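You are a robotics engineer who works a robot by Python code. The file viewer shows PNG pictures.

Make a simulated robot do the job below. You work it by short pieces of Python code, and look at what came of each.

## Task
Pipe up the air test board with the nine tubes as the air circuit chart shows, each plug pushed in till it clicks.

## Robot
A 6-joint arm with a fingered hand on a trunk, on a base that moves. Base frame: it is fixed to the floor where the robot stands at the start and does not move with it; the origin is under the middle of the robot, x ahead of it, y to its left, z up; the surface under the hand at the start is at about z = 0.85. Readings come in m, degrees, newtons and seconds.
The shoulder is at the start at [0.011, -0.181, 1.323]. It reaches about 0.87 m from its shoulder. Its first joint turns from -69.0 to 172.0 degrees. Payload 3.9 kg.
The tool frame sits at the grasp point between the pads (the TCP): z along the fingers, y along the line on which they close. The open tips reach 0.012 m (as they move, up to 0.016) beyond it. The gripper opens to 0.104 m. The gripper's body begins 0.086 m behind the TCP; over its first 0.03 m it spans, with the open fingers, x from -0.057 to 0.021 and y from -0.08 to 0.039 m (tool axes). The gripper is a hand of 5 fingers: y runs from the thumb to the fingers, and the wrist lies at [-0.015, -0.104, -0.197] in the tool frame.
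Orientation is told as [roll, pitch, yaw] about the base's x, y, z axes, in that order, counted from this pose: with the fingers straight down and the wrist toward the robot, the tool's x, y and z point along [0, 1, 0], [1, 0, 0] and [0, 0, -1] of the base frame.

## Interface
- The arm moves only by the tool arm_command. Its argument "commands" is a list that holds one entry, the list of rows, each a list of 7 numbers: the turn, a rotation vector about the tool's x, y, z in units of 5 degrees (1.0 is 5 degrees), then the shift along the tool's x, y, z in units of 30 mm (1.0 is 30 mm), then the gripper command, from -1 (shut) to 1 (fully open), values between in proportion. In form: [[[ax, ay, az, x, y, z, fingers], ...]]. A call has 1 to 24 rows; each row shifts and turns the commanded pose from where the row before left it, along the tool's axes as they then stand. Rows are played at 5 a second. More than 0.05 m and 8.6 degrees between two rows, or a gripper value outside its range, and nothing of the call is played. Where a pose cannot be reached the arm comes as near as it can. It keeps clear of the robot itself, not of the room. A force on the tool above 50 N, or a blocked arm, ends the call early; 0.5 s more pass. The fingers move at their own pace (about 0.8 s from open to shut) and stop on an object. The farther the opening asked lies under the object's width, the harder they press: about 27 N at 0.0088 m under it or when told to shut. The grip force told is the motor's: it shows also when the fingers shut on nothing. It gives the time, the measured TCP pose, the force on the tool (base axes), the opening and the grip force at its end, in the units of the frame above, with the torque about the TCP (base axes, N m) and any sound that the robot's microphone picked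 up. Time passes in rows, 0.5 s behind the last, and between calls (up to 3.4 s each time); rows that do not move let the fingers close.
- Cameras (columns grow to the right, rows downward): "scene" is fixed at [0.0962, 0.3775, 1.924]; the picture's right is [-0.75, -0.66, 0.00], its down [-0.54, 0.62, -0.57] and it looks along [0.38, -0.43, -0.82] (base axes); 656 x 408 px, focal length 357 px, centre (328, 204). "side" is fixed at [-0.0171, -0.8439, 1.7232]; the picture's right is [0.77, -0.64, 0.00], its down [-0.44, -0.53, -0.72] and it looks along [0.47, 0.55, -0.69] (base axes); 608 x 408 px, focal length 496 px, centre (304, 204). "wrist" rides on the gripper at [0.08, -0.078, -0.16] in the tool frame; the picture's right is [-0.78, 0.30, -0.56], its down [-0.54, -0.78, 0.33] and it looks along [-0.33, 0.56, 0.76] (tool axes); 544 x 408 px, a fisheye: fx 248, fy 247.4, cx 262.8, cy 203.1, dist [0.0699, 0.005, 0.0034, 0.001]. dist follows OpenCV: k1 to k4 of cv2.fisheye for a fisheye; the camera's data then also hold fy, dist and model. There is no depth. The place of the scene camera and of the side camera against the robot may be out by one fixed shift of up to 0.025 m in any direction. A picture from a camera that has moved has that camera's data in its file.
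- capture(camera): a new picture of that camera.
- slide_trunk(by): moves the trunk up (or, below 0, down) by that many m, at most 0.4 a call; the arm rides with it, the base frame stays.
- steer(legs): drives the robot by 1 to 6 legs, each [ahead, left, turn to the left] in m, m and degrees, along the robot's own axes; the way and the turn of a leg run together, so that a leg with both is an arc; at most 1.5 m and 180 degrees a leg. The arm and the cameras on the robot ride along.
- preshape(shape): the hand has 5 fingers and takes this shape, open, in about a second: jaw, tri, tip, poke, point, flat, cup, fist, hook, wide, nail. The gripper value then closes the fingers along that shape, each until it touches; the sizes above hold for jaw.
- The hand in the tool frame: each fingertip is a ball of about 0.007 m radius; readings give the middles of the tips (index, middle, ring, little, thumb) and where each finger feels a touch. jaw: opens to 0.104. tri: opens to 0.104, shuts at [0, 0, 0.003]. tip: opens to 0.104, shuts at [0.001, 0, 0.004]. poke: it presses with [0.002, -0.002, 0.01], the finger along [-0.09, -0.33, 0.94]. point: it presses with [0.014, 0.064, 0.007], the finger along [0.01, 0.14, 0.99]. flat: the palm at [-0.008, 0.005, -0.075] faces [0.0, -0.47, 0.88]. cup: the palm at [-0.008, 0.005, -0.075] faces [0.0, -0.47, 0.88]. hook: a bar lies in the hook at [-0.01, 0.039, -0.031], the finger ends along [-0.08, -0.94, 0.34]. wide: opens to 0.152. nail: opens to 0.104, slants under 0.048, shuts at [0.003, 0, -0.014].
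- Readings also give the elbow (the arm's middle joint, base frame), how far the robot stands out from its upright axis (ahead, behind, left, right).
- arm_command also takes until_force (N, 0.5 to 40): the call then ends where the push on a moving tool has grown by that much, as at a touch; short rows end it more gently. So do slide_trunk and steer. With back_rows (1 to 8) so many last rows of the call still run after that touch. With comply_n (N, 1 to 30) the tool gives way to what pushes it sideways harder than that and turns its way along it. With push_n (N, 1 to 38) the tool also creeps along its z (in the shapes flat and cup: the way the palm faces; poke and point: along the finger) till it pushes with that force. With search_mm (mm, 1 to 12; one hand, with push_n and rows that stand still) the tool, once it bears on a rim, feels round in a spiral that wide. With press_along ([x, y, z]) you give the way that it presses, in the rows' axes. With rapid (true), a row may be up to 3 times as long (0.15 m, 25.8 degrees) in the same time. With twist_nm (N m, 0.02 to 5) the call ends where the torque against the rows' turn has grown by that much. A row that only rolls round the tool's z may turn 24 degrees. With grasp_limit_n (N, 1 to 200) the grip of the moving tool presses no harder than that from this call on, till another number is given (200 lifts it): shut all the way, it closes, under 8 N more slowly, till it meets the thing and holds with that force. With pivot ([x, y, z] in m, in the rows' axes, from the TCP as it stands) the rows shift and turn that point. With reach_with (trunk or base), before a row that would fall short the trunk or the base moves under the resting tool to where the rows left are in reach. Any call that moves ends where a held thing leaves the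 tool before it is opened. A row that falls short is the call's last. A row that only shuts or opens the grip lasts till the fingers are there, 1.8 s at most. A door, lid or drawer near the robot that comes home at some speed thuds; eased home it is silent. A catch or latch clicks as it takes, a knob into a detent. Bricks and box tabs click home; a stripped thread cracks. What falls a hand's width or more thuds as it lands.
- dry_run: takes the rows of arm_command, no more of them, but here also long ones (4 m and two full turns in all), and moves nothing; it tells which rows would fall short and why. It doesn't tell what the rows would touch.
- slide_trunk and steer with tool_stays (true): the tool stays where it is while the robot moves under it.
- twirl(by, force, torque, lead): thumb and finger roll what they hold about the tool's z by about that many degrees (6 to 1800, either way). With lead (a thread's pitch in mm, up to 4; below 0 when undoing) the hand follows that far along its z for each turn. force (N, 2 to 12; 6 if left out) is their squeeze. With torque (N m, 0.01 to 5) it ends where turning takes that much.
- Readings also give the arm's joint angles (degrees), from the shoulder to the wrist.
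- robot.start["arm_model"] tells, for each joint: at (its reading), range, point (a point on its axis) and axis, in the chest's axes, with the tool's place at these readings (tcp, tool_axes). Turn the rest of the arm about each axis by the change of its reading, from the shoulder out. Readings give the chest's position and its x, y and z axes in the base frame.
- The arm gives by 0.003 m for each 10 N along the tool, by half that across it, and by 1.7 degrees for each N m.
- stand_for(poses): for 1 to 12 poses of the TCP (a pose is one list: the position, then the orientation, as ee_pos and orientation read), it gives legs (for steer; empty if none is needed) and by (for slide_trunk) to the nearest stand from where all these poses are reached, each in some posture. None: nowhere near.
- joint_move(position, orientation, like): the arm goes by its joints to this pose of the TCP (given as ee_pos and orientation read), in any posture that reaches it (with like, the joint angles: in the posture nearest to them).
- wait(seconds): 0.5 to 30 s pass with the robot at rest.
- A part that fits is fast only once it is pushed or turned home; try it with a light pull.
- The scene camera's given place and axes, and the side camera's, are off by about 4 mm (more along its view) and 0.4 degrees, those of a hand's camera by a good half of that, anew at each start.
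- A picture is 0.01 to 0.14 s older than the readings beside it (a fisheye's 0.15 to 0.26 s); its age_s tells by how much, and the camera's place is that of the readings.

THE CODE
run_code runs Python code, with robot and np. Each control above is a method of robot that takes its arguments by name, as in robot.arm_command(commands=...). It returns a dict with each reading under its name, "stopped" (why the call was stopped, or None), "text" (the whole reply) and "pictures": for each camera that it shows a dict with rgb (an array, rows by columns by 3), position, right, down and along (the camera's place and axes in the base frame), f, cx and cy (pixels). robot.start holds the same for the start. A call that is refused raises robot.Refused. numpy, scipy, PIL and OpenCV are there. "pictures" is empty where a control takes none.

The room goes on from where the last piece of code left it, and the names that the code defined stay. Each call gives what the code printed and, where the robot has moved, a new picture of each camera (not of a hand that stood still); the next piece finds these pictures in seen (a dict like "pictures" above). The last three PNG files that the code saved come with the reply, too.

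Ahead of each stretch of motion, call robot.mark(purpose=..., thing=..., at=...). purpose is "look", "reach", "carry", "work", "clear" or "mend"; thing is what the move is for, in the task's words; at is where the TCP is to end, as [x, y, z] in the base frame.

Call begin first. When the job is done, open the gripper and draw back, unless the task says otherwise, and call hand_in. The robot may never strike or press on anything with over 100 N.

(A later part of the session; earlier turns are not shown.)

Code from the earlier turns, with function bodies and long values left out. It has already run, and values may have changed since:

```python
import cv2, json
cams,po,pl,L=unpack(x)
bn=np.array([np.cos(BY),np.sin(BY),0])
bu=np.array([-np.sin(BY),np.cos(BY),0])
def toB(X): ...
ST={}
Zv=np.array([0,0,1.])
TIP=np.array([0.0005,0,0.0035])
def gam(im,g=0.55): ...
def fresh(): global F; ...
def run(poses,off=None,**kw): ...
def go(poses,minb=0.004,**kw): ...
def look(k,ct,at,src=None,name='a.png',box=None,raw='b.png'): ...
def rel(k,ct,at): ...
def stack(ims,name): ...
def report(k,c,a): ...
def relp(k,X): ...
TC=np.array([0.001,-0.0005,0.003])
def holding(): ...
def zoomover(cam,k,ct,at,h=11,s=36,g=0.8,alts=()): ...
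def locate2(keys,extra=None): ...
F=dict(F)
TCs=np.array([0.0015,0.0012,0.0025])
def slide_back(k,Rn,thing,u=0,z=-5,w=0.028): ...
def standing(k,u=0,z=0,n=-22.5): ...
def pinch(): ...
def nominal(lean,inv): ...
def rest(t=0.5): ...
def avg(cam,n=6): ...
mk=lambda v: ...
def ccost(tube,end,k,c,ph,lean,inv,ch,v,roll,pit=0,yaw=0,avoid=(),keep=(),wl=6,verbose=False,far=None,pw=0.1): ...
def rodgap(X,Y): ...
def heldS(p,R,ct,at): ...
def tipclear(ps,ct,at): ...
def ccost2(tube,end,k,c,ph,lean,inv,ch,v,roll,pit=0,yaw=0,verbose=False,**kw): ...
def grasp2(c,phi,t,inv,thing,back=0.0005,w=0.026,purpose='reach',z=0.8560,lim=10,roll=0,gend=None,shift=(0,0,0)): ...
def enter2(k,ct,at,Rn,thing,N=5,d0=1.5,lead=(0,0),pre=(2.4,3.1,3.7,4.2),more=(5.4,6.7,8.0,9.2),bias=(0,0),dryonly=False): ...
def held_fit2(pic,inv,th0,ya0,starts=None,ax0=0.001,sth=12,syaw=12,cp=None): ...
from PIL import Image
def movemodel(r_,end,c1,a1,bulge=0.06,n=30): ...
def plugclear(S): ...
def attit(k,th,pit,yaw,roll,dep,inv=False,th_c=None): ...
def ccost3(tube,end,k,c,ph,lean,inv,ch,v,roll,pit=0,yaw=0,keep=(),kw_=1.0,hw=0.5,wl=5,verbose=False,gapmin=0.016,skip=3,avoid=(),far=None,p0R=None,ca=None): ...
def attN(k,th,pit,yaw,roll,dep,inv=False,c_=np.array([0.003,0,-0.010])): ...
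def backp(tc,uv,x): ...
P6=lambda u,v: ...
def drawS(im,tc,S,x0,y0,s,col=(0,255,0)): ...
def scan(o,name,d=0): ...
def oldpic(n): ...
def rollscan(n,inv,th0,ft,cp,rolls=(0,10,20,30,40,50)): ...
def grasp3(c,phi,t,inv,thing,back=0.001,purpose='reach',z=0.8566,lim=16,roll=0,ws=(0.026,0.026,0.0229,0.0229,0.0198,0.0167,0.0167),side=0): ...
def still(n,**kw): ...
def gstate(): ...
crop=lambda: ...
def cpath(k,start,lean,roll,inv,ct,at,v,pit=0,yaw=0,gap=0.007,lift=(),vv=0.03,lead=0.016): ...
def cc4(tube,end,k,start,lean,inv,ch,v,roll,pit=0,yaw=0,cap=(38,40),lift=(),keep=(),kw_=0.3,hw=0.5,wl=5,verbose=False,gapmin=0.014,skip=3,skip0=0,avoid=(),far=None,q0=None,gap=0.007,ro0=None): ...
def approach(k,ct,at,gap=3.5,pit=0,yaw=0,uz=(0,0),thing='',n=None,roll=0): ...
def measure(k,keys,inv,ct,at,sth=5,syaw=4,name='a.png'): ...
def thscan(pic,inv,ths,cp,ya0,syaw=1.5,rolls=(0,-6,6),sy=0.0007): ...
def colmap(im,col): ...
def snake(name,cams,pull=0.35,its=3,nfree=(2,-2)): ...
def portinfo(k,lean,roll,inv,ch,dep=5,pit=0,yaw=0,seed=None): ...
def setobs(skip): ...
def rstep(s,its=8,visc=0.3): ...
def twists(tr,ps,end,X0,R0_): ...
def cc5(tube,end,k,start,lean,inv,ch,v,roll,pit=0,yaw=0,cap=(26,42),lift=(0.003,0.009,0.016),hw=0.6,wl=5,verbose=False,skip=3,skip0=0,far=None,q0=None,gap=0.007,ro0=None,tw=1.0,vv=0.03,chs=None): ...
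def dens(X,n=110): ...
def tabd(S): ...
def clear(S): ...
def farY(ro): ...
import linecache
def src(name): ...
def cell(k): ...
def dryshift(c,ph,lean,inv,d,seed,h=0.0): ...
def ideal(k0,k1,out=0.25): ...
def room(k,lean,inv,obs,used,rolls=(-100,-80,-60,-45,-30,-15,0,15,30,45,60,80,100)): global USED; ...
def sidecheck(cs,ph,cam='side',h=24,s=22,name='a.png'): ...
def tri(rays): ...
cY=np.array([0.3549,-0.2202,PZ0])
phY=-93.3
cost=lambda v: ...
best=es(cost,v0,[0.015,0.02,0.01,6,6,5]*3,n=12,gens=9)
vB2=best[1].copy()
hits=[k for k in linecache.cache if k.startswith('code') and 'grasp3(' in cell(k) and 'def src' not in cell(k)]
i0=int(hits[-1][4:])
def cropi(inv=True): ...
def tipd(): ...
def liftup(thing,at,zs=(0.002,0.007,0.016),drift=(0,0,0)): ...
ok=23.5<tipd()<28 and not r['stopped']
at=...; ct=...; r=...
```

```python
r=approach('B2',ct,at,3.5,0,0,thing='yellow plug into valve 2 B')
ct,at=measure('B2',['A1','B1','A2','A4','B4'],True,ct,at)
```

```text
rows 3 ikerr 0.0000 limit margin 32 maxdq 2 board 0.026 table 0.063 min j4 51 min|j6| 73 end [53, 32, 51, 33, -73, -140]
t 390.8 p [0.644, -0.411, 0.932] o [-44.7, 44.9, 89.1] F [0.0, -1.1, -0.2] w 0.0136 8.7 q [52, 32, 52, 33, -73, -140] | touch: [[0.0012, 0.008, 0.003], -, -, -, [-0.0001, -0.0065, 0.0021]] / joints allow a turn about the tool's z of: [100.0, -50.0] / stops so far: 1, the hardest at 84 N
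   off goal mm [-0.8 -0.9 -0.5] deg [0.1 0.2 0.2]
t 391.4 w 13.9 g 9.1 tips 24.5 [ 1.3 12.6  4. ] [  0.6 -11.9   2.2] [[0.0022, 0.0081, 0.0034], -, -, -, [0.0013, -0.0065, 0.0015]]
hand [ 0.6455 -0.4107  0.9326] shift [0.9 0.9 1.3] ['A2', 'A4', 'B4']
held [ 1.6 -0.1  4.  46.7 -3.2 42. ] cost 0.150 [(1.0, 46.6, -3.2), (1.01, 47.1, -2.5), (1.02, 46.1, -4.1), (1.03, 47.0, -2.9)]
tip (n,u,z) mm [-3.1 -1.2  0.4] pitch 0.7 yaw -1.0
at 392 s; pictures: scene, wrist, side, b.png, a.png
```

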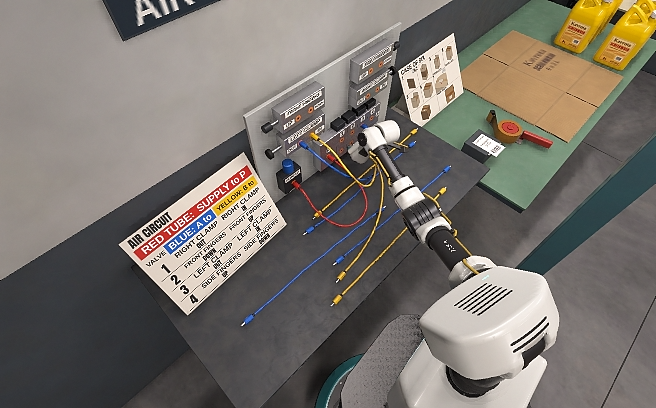

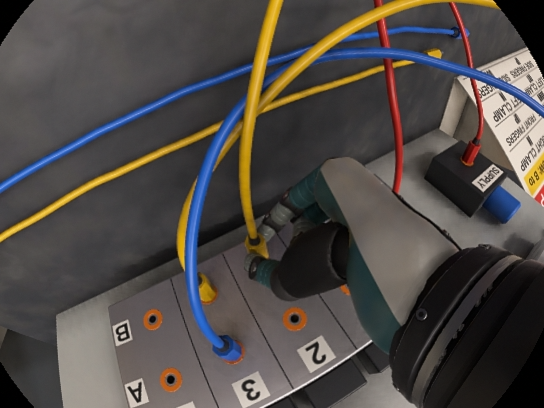

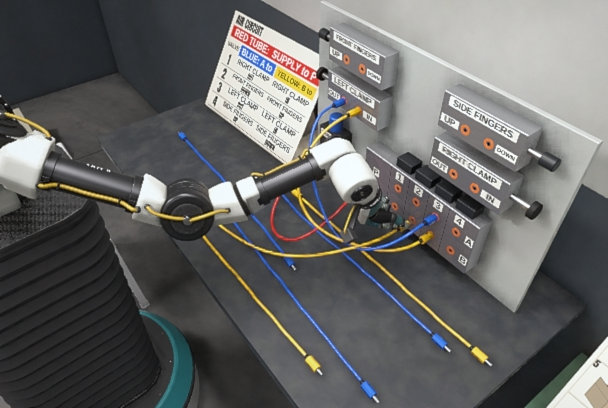

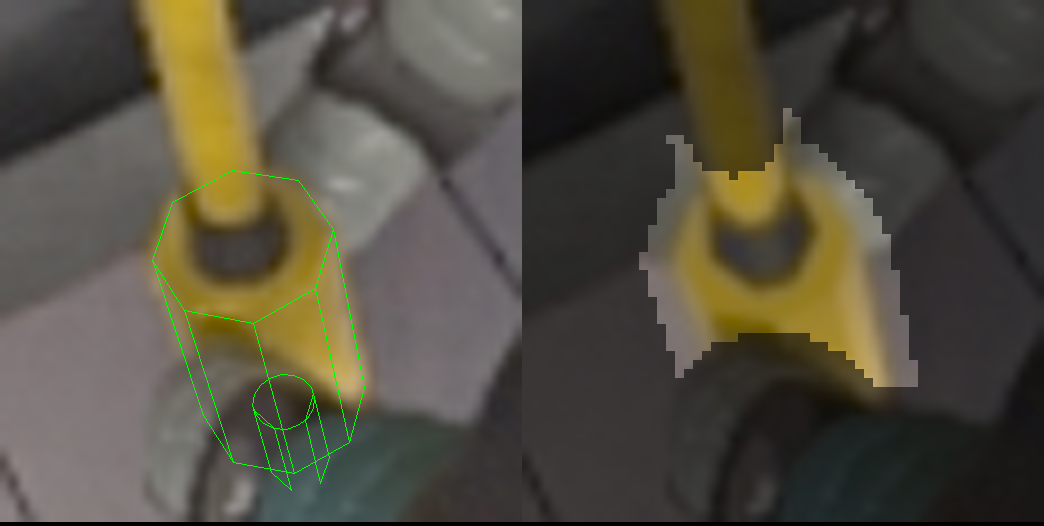

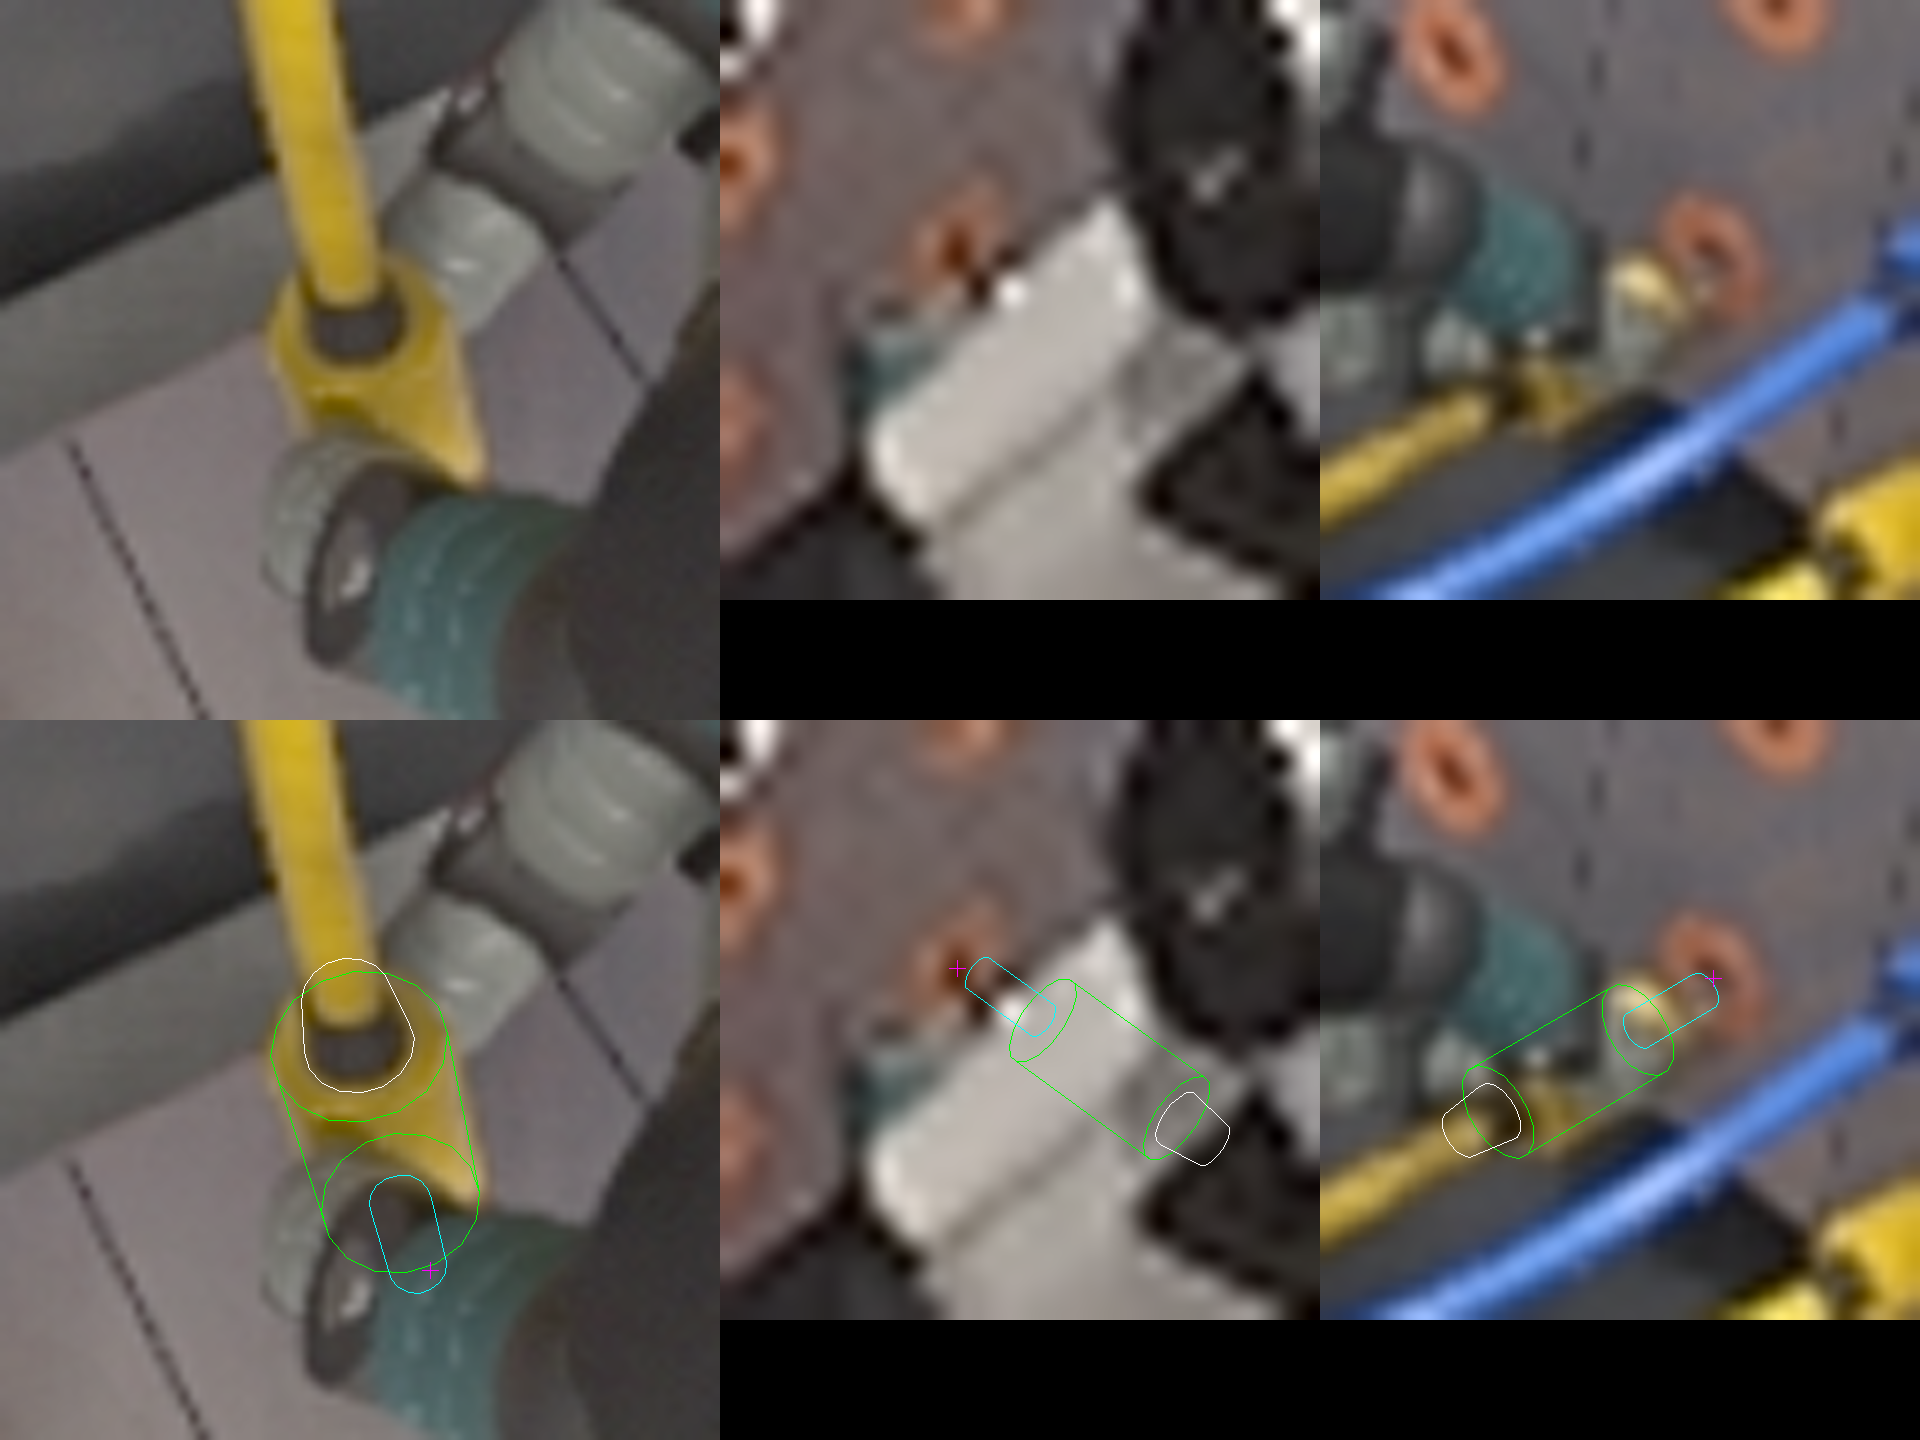

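```python
def nudge(k,steps,thing,N=5,off=None,**kw):
    pA,RA=ST['p'].copy(),ST['R'].copy(); ps=[(pA+(bn*s[0]+bu*s[1]+Zv*s[2])*0.001,RA,-1) for s in steps]
    robot.mark(purpose='work',thing=thing,at=ps[-1][0].tolist())
    r=run(ps,until_force=N,off=off,**kw); print('moved',((toB(ST['p'])-toB(pA))[0]*1000).round(1)); return r
def slide_in(k,ct,at,thing,du=None,dz=None,depth=9.0,N=5,lim=11):
    d=rel(k,ct,at); g0=-d[0]; du=-d[1] if du is None else du; dz=-d[2] if dz is None else dz
    ns=np.r_[max(0.3,g0-2.4),np.linspace(max(1.2,g0-1.3),g0+depth,8)]
    return nudge(k,[(n_,du*(0.85 if i==0 else 1),dz*(0.85 if i==0 else 1)) for i,n_ in enumerate(ns)],thing,N=N,grasp_limit_n=lim)
r=slide_in('B2',ct,at,'yellow plug into valve 2 B',du=1.0,dz=-0.3)
ct,at=measure('B2',['A1','B1','A2','A4','B4'],True,ct,at); print(ST['r']['wrist_force'])
```

```text
t 393.6 p [0.6505, -0.4103, 0.9309] o [-44.7, 44.9, 89.0] F [-2.0, -0.2, 1.6] w 0.0142 11.2 q [54, 32, 48, 32, -72, -141] | touch: [[0.0008, 0.0073, 0.0027], -, -, -, [-0.0001, -0.0071, 0.0022]] / joints allow a turn about the tool's z of: [100.0, -50.0] / stops so far: 1, the hardest at 84 N / stopped in row 7: the force on the tool changed by as much as was asked; the commanded pose now lies on the row's line, as far along as the tool got
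   off goal mm [-7.2  0.1 -1.4] deg [ 0.  -0.2  0. ]
moved [ 4.9  0.7 -1.7]
t 394.1 w 12.3 g 4.2 tips 25.9 [ 0.9 13.1  4.1] [  1.4 -12.8   2.3] [[0.0011, 0.007, 0.0036], -, -, -, [0.0004, -0.0068, 0.0023]]
hand [ 0.6516 -0.4098  0.9329] shift [0.6 0.2 1.1] ['A2', 'A4', 'B4']
held [ 1.5 -0.5  3.9 44.7 -5.2 -0.7] cost 0.112 [(1.0, 44.5, -5.4), (1.02, 44.8, -5.0), (1.1, 43.6, -5.3), (1.11, 44.1, -4.7)]
tip (n,u,z) mm [ 2.9 -0.2  2.4] pitch 3.6 yaw -1.1
[-1.3, -0.4, 0.6]
at 394 s; pictures: scene, wrist, side, b.png, a.png
```

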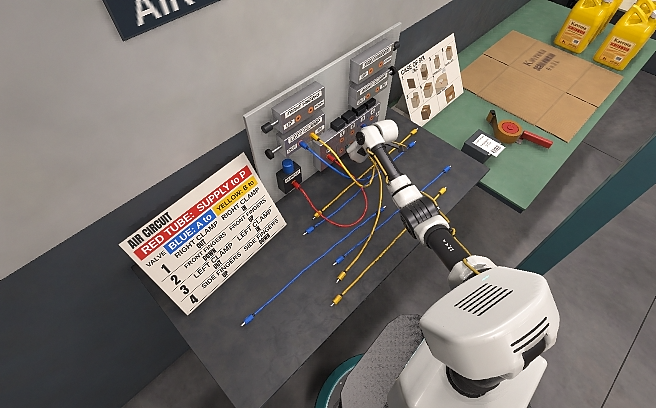

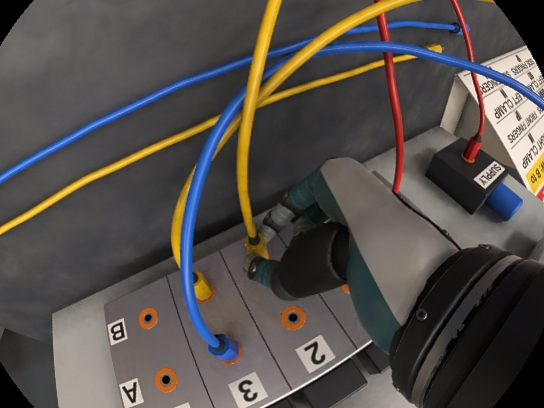

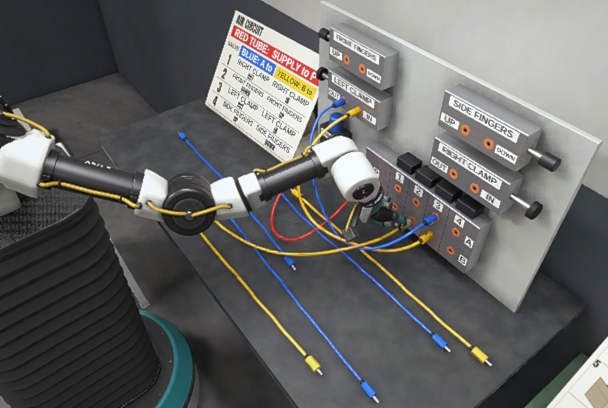

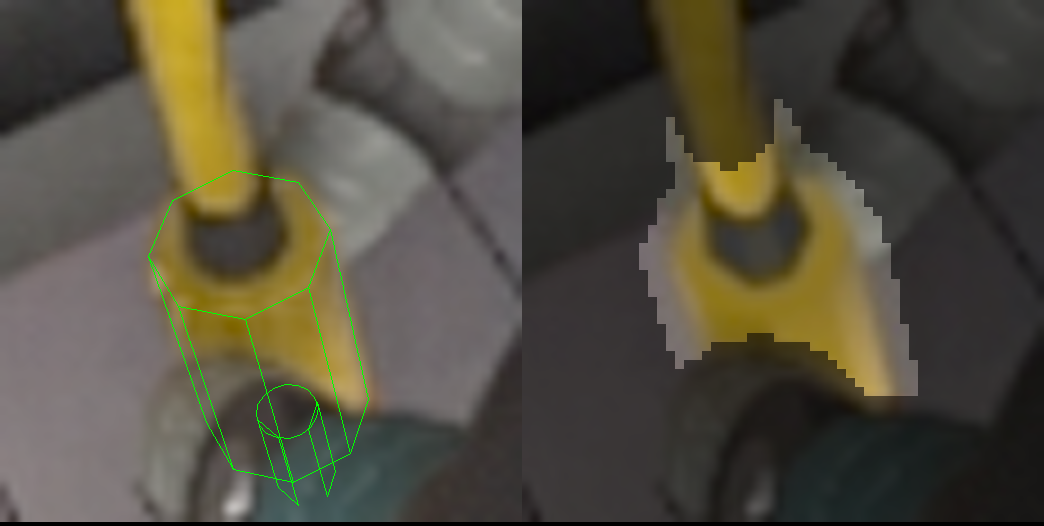

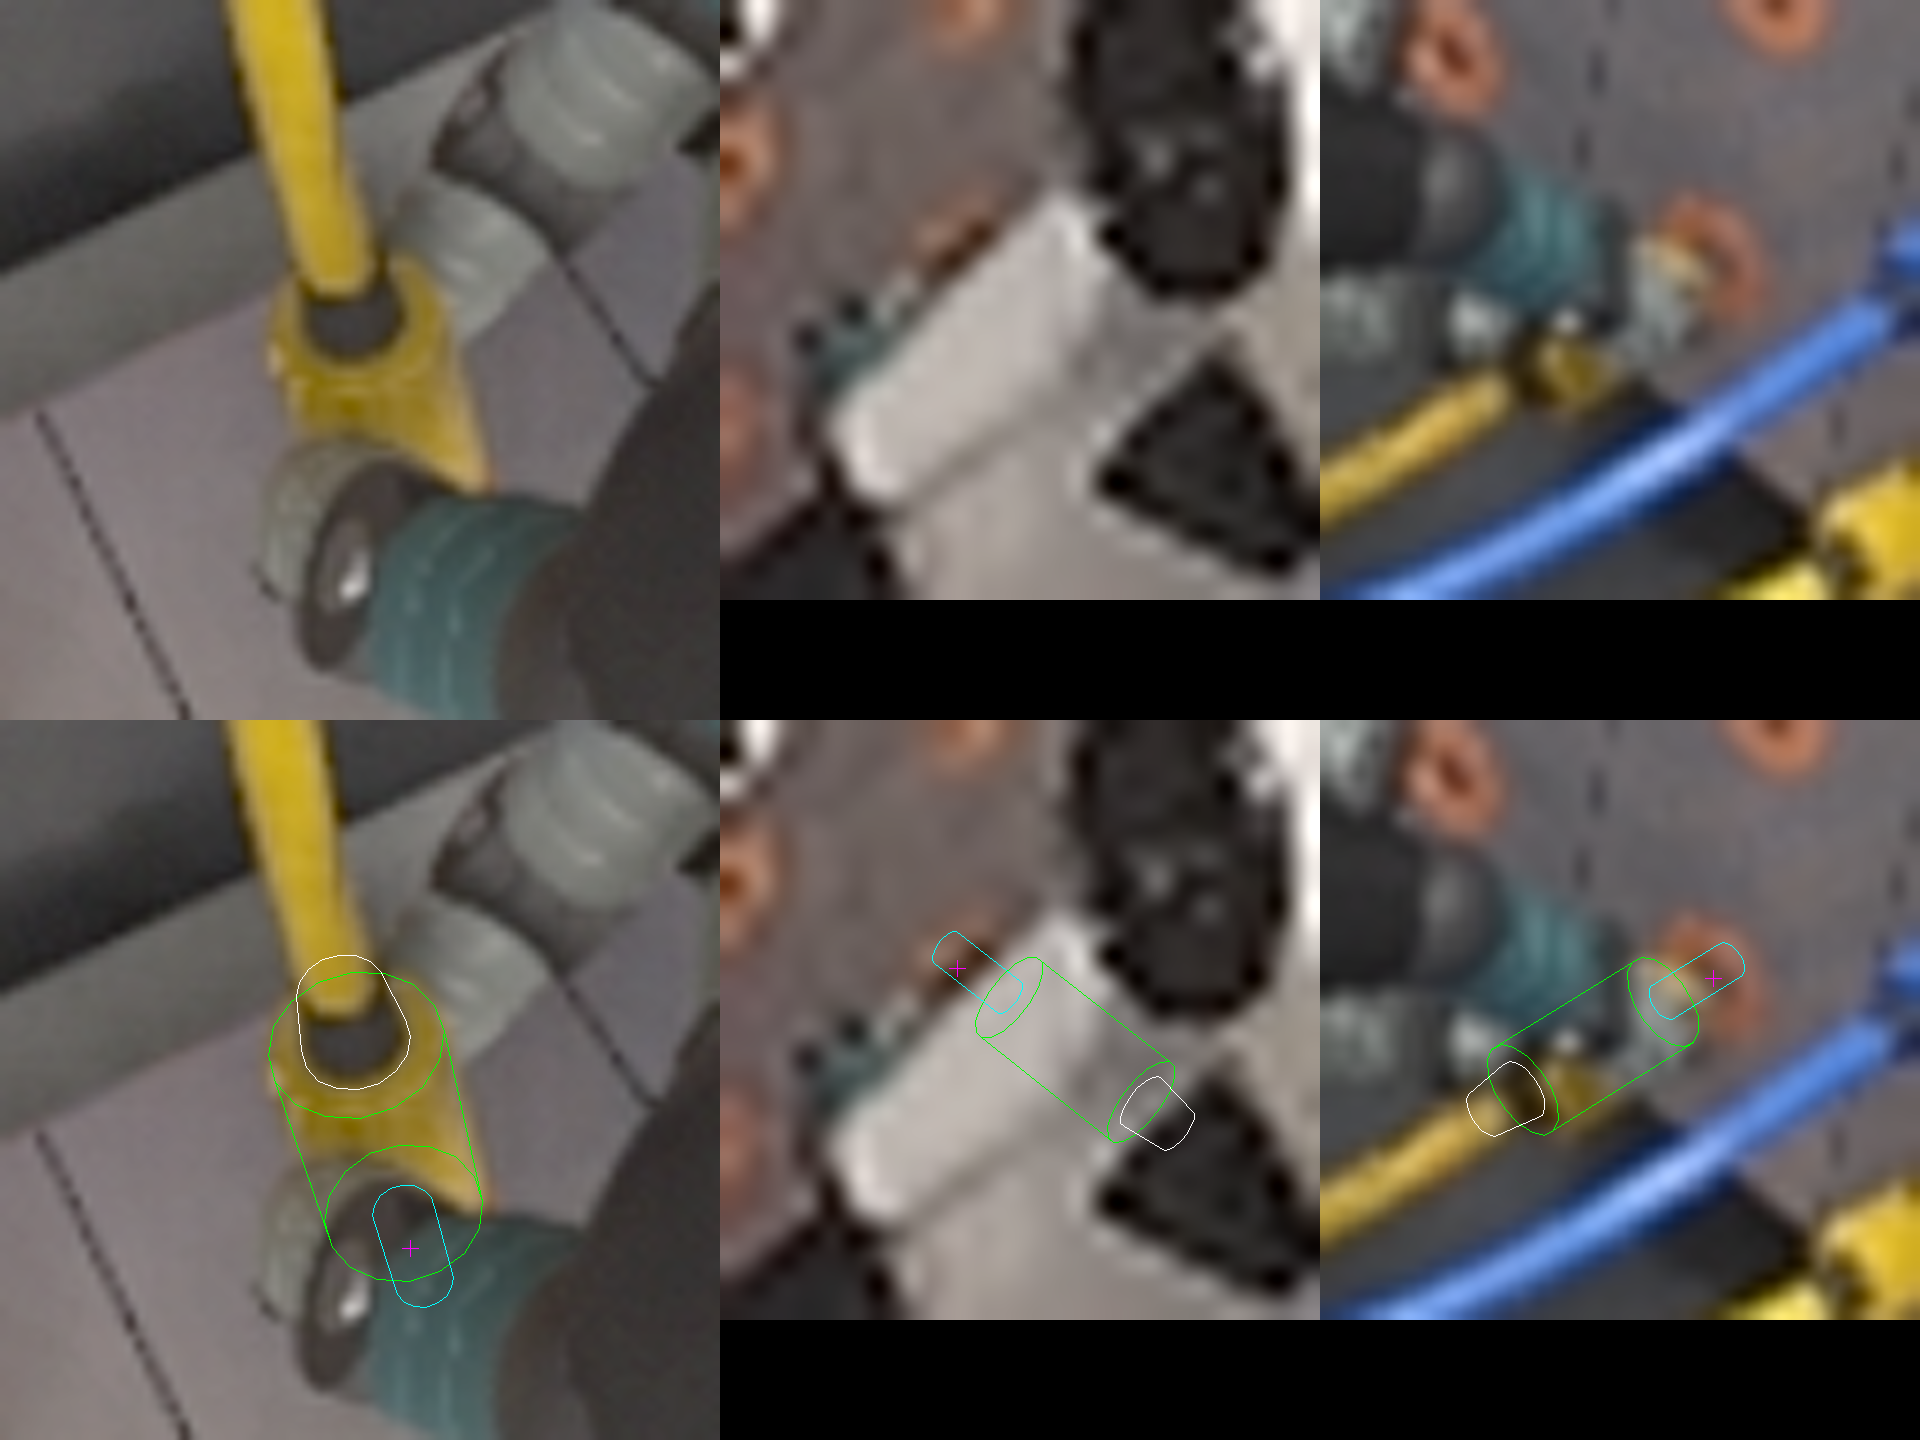

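```python
r=nudge('B2',[(n_,0,0.3) for n_ in (1.2,2.4,3.6,4.8,5.8)],'yellow plug into valve 2 B',N=6)
ct,at=measure('B2',['A1','B1','A2','A4','B4'],True,ct,at); print(ST['r']['wrist_force'])
```

```text
t 395.6 p [0.6528, -0.4121, 0.9305] o [-44.4, 44.9, 89.0] F [-6.1, 0.5, 1.6] w 0.0153 11.4 q [56, 31, 45, 31, -71, -142] | touch: [[0.0011, 0.0076, 0.003], -, -, -, [-0.0005, -0.007, 0.0014]] / joints allow a turn about the tool's z of: [100.0, -60.0] / stops so far: 1, the hardest at 84 N
   off goal mm [-4.6 -1.9 -2.7] deg [-0.1  0.1 -0.1]
moved [ 1.4 -2.2 -2.4]
t 396.1 w 15.3 g 10.5 tips 25.5 [ 0.7 12.9  3.4] [  1.5 -12.6   1.4] [[-0.0002, 0.007, 0.0035], -, -, -, [-0.0002, -0.0067, 0.0021]]
hand [ 0.6547 -0.4111  0.9327] shift [0.7 0.8 1.5] ['A2', 'A4', 'B4']
held [ 1.1 -0.3  3.8 42.8 -5.2 41.4] cost 0.129 [(1.0, 42.4, -5.9), (1.0, 42.6, -5.7), (1.0, 42.9, -5.0), (1.02, 43.4, -4.2)]
tip (n,u,z) mm [ 6.2 -0.2  2.9] pitch 4.7 yaw 0.1
[-6.7, 0.5, 1.3]
at 396 s; pictures: scene, wrist, side, b.png, a.png
```

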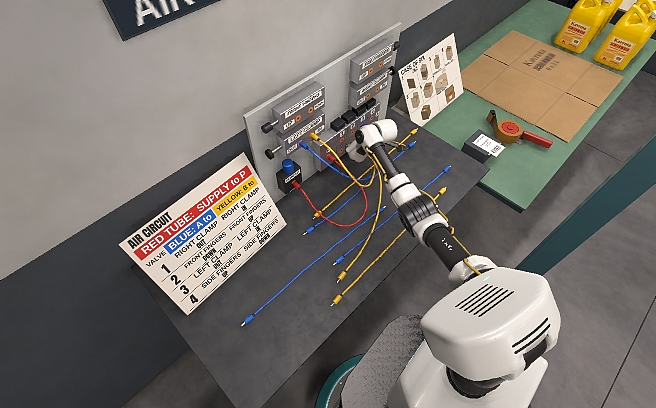

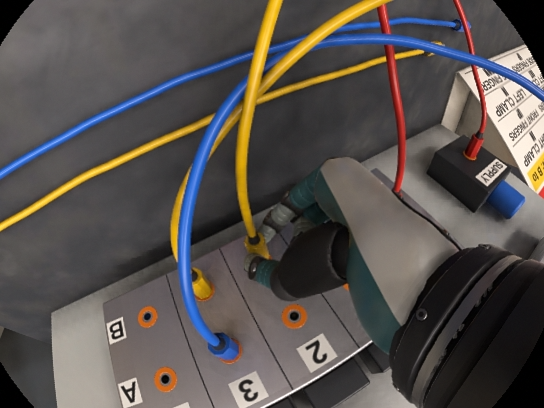

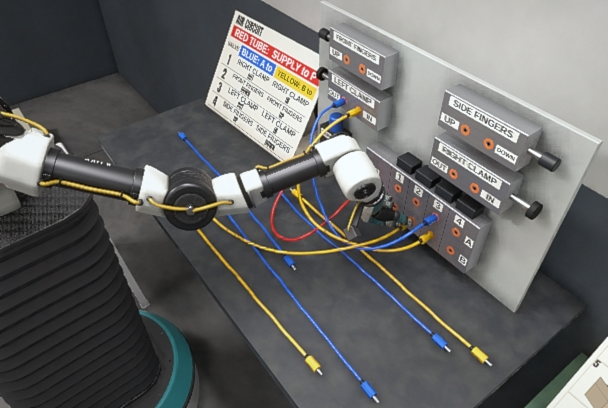

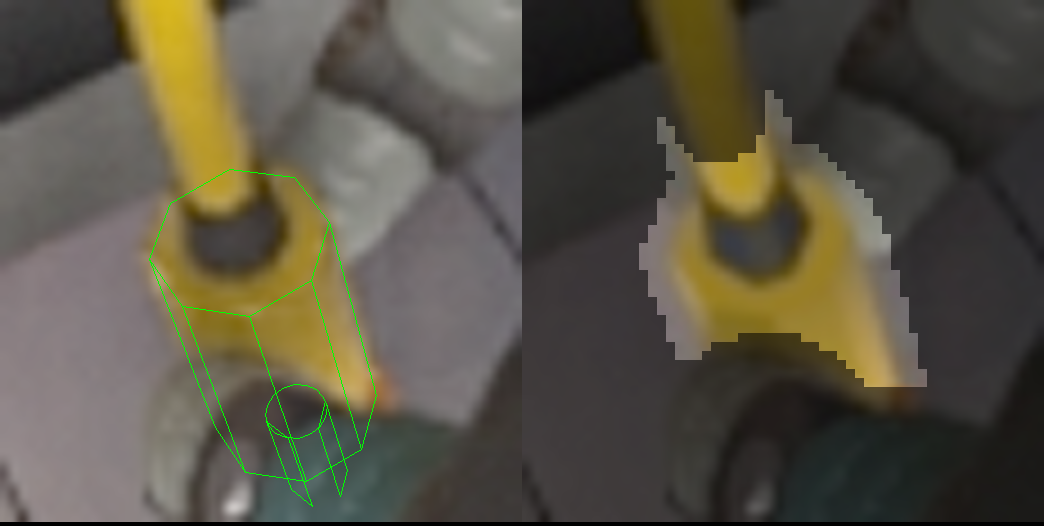

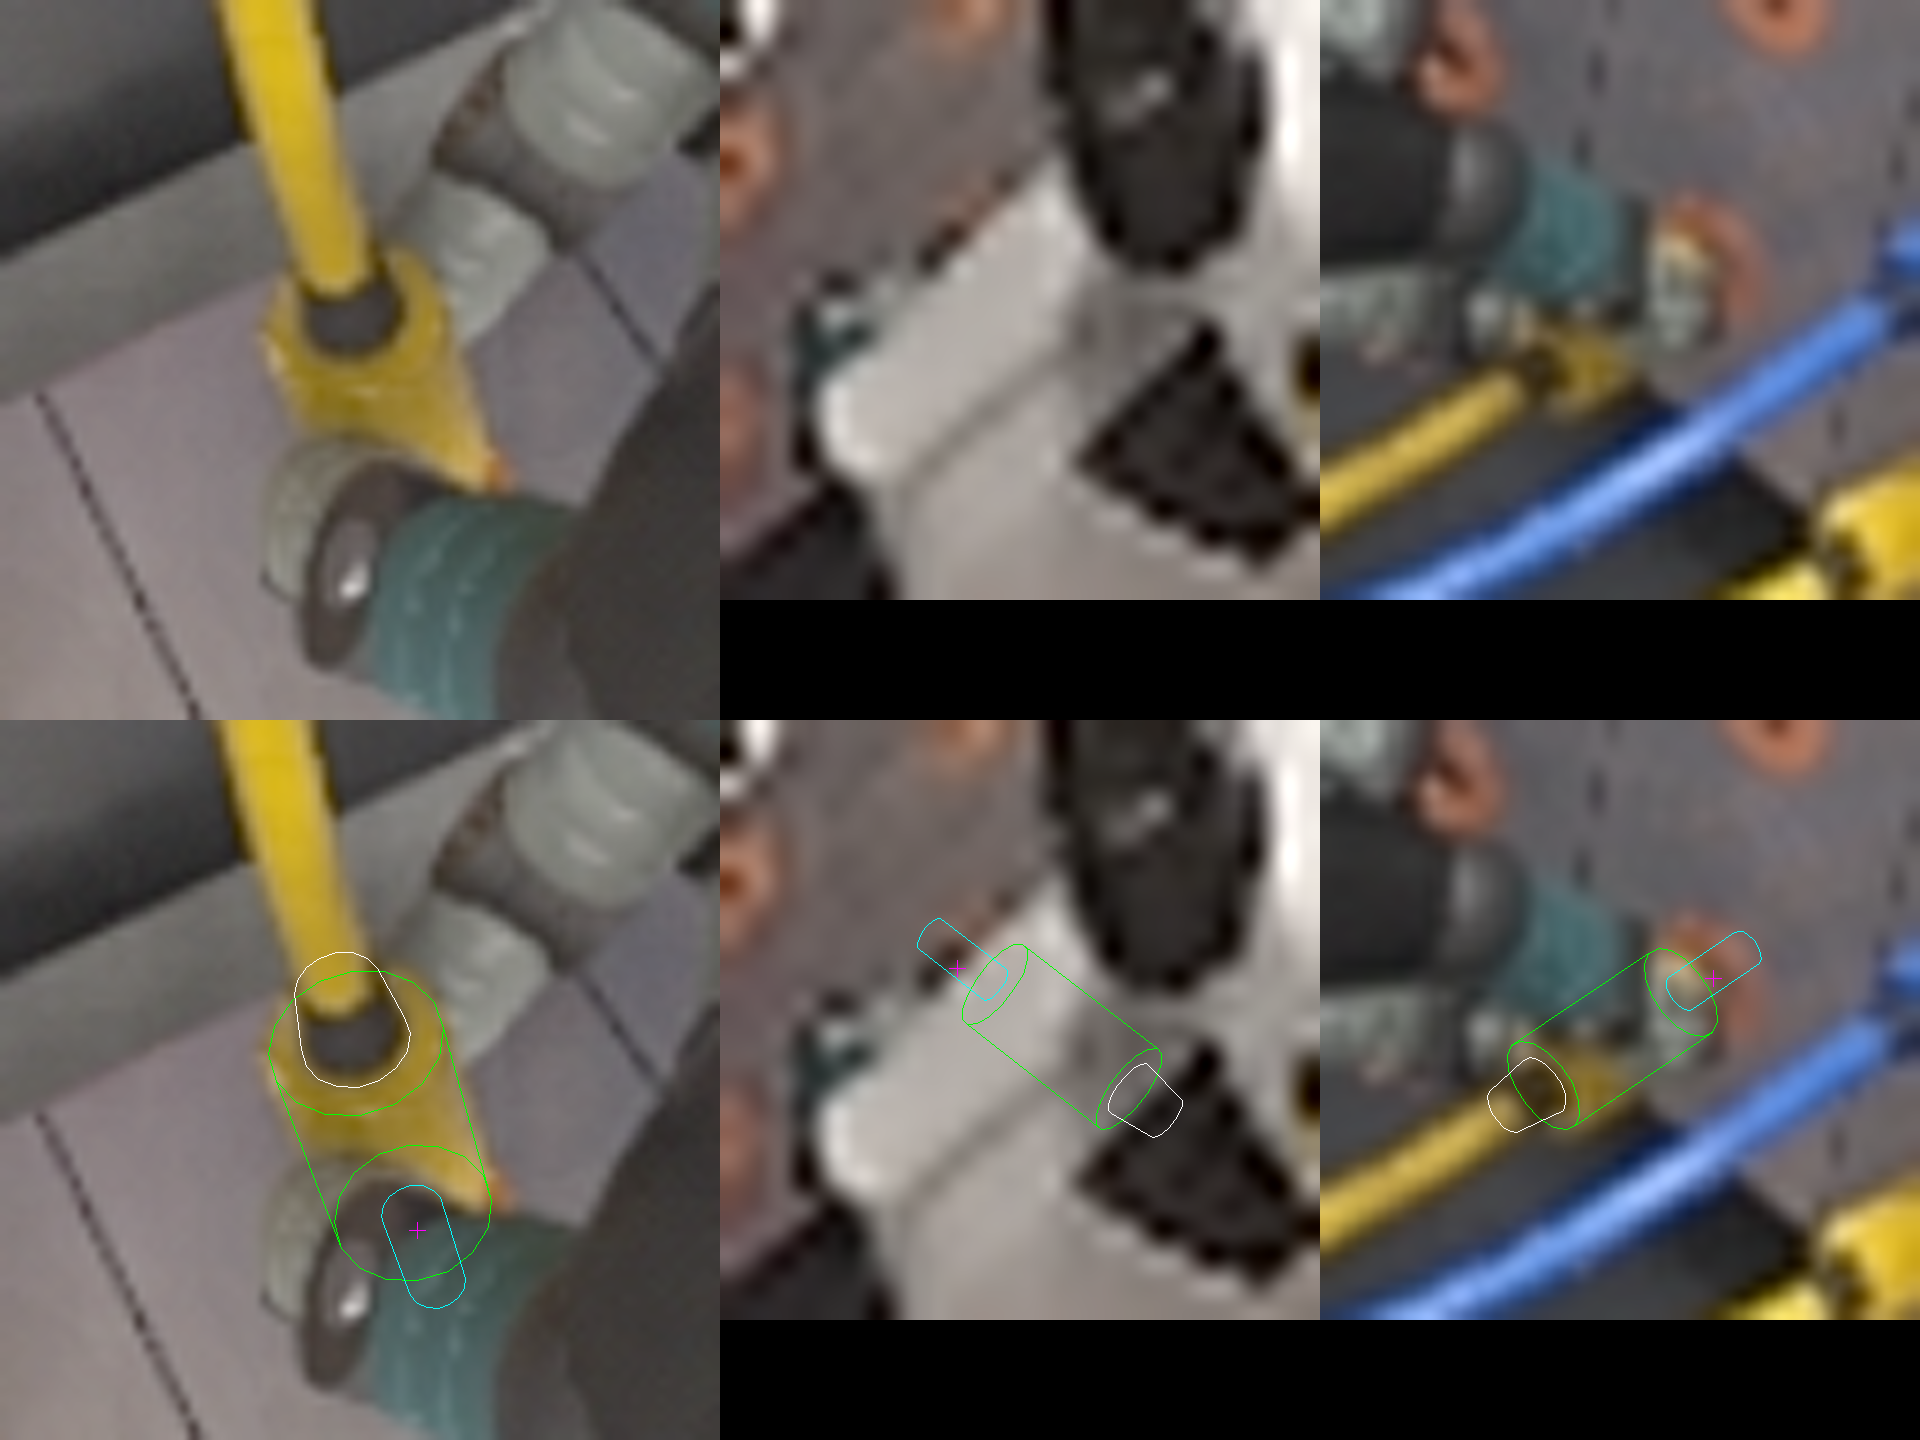

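```python
hits=[k for k in linecache.cache if k.startswith('code') and ('slide_back(' in cell(k) or 'seat(' in cell(k)) and 'def src' not in cell(k) and 'hits=' not in cell(k)]; print(hits)
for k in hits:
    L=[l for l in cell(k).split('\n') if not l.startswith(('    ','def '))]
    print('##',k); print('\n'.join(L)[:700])
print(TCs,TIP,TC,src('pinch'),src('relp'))
```

```text
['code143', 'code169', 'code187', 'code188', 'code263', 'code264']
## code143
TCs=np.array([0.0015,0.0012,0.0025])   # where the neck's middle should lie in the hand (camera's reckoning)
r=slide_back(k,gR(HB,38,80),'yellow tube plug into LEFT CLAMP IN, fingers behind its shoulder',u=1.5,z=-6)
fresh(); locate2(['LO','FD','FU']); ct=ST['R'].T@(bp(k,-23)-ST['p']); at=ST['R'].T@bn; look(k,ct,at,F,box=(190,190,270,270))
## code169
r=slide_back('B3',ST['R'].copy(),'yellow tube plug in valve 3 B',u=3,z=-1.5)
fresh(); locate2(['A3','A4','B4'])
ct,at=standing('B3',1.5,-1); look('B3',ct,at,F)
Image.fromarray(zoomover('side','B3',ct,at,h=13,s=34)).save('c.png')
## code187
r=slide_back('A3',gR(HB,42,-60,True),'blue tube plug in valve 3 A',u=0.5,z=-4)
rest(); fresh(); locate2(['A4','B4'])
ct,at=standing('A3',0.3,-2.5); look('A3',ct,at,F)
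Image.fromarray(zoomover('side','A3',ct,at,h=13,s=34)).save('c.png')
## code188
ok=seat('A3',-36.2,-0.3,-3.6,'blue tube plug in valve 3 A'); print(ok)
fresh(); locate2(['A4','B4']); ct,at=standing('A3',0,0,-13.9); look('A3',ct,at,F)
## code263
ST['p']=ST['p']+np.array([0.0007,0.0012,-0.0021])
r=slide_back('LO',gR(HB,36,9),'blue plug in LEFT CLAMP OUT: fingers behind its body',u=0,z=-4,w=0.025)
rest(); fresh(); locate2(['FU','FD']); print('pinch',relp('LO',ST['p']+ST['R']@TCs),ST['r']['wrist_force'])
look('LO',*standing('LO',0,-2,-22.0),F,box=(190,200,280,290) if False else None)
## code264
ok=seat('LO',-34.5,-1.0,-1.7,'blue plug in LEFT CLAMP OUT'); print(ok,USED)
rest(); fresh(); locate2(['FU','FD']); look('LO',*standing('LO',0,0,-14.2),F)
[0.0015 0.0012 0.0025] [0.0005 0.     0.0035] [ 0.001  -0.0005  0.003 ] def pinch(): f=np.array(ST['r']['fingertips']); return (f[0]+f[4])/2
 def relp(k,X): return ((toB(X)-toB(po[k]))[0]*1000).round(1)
at 396 s; pictures: none, as the robot has not moved
```

```python
ST['p']=ST['p']+np.array([0,0,-0.0012])
r=slide_back('B2',ST['R'].copy(),'yellow plug in valve 2 B: fingers behind its shoulder',u=1.5,z=-2.0,w=0.026)
rest(); fresh(); locate2(['A1','B1','A2','A4','B4']); print('pinch',relp('B2',ST['p']+ST['R']@TCs),ST['r']['wrist_force'])
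ct,at=standing('B2',0,-1,-22); look('B2',ct,at,F)
Image.fromarray(zoomover('side','B2',ct,at,h=13,s=30)).save('c.png')
```

```text
rows 5 ikerr 0.0000 limit margin 29 maxdq 6 board 0.013 table 0.061 min j4 41 min|j6| 70 end [49, 34, 57, 35, -75, -138]
t 399.3 p [0.6311, -0.4096, 0.9317] o [-44.5, 44.9, 89.1] F [-0.6, 0.4, -0.4] w 0.0261 0.0 q [48, 34, 58, 35, -75, -137] | joints allow a turn about the tool's z of: [90.0, -50.0] / stops so far: 1, the hardest at 84 N
   off goal mm [-0.1 -0.4  1. ] deg [ 0.  -0.1  0.1]
hand [ 0.6319 -0.4088  0.9327] shift [0.8 0.9 0.8] ['A2', 'A4', 'B4']
pinch [-45.4   2.   -0. ] [-0.4, 0.6, -0.4]
at 400 s; pictures: scene, wrist, side, a.png, c.png
```

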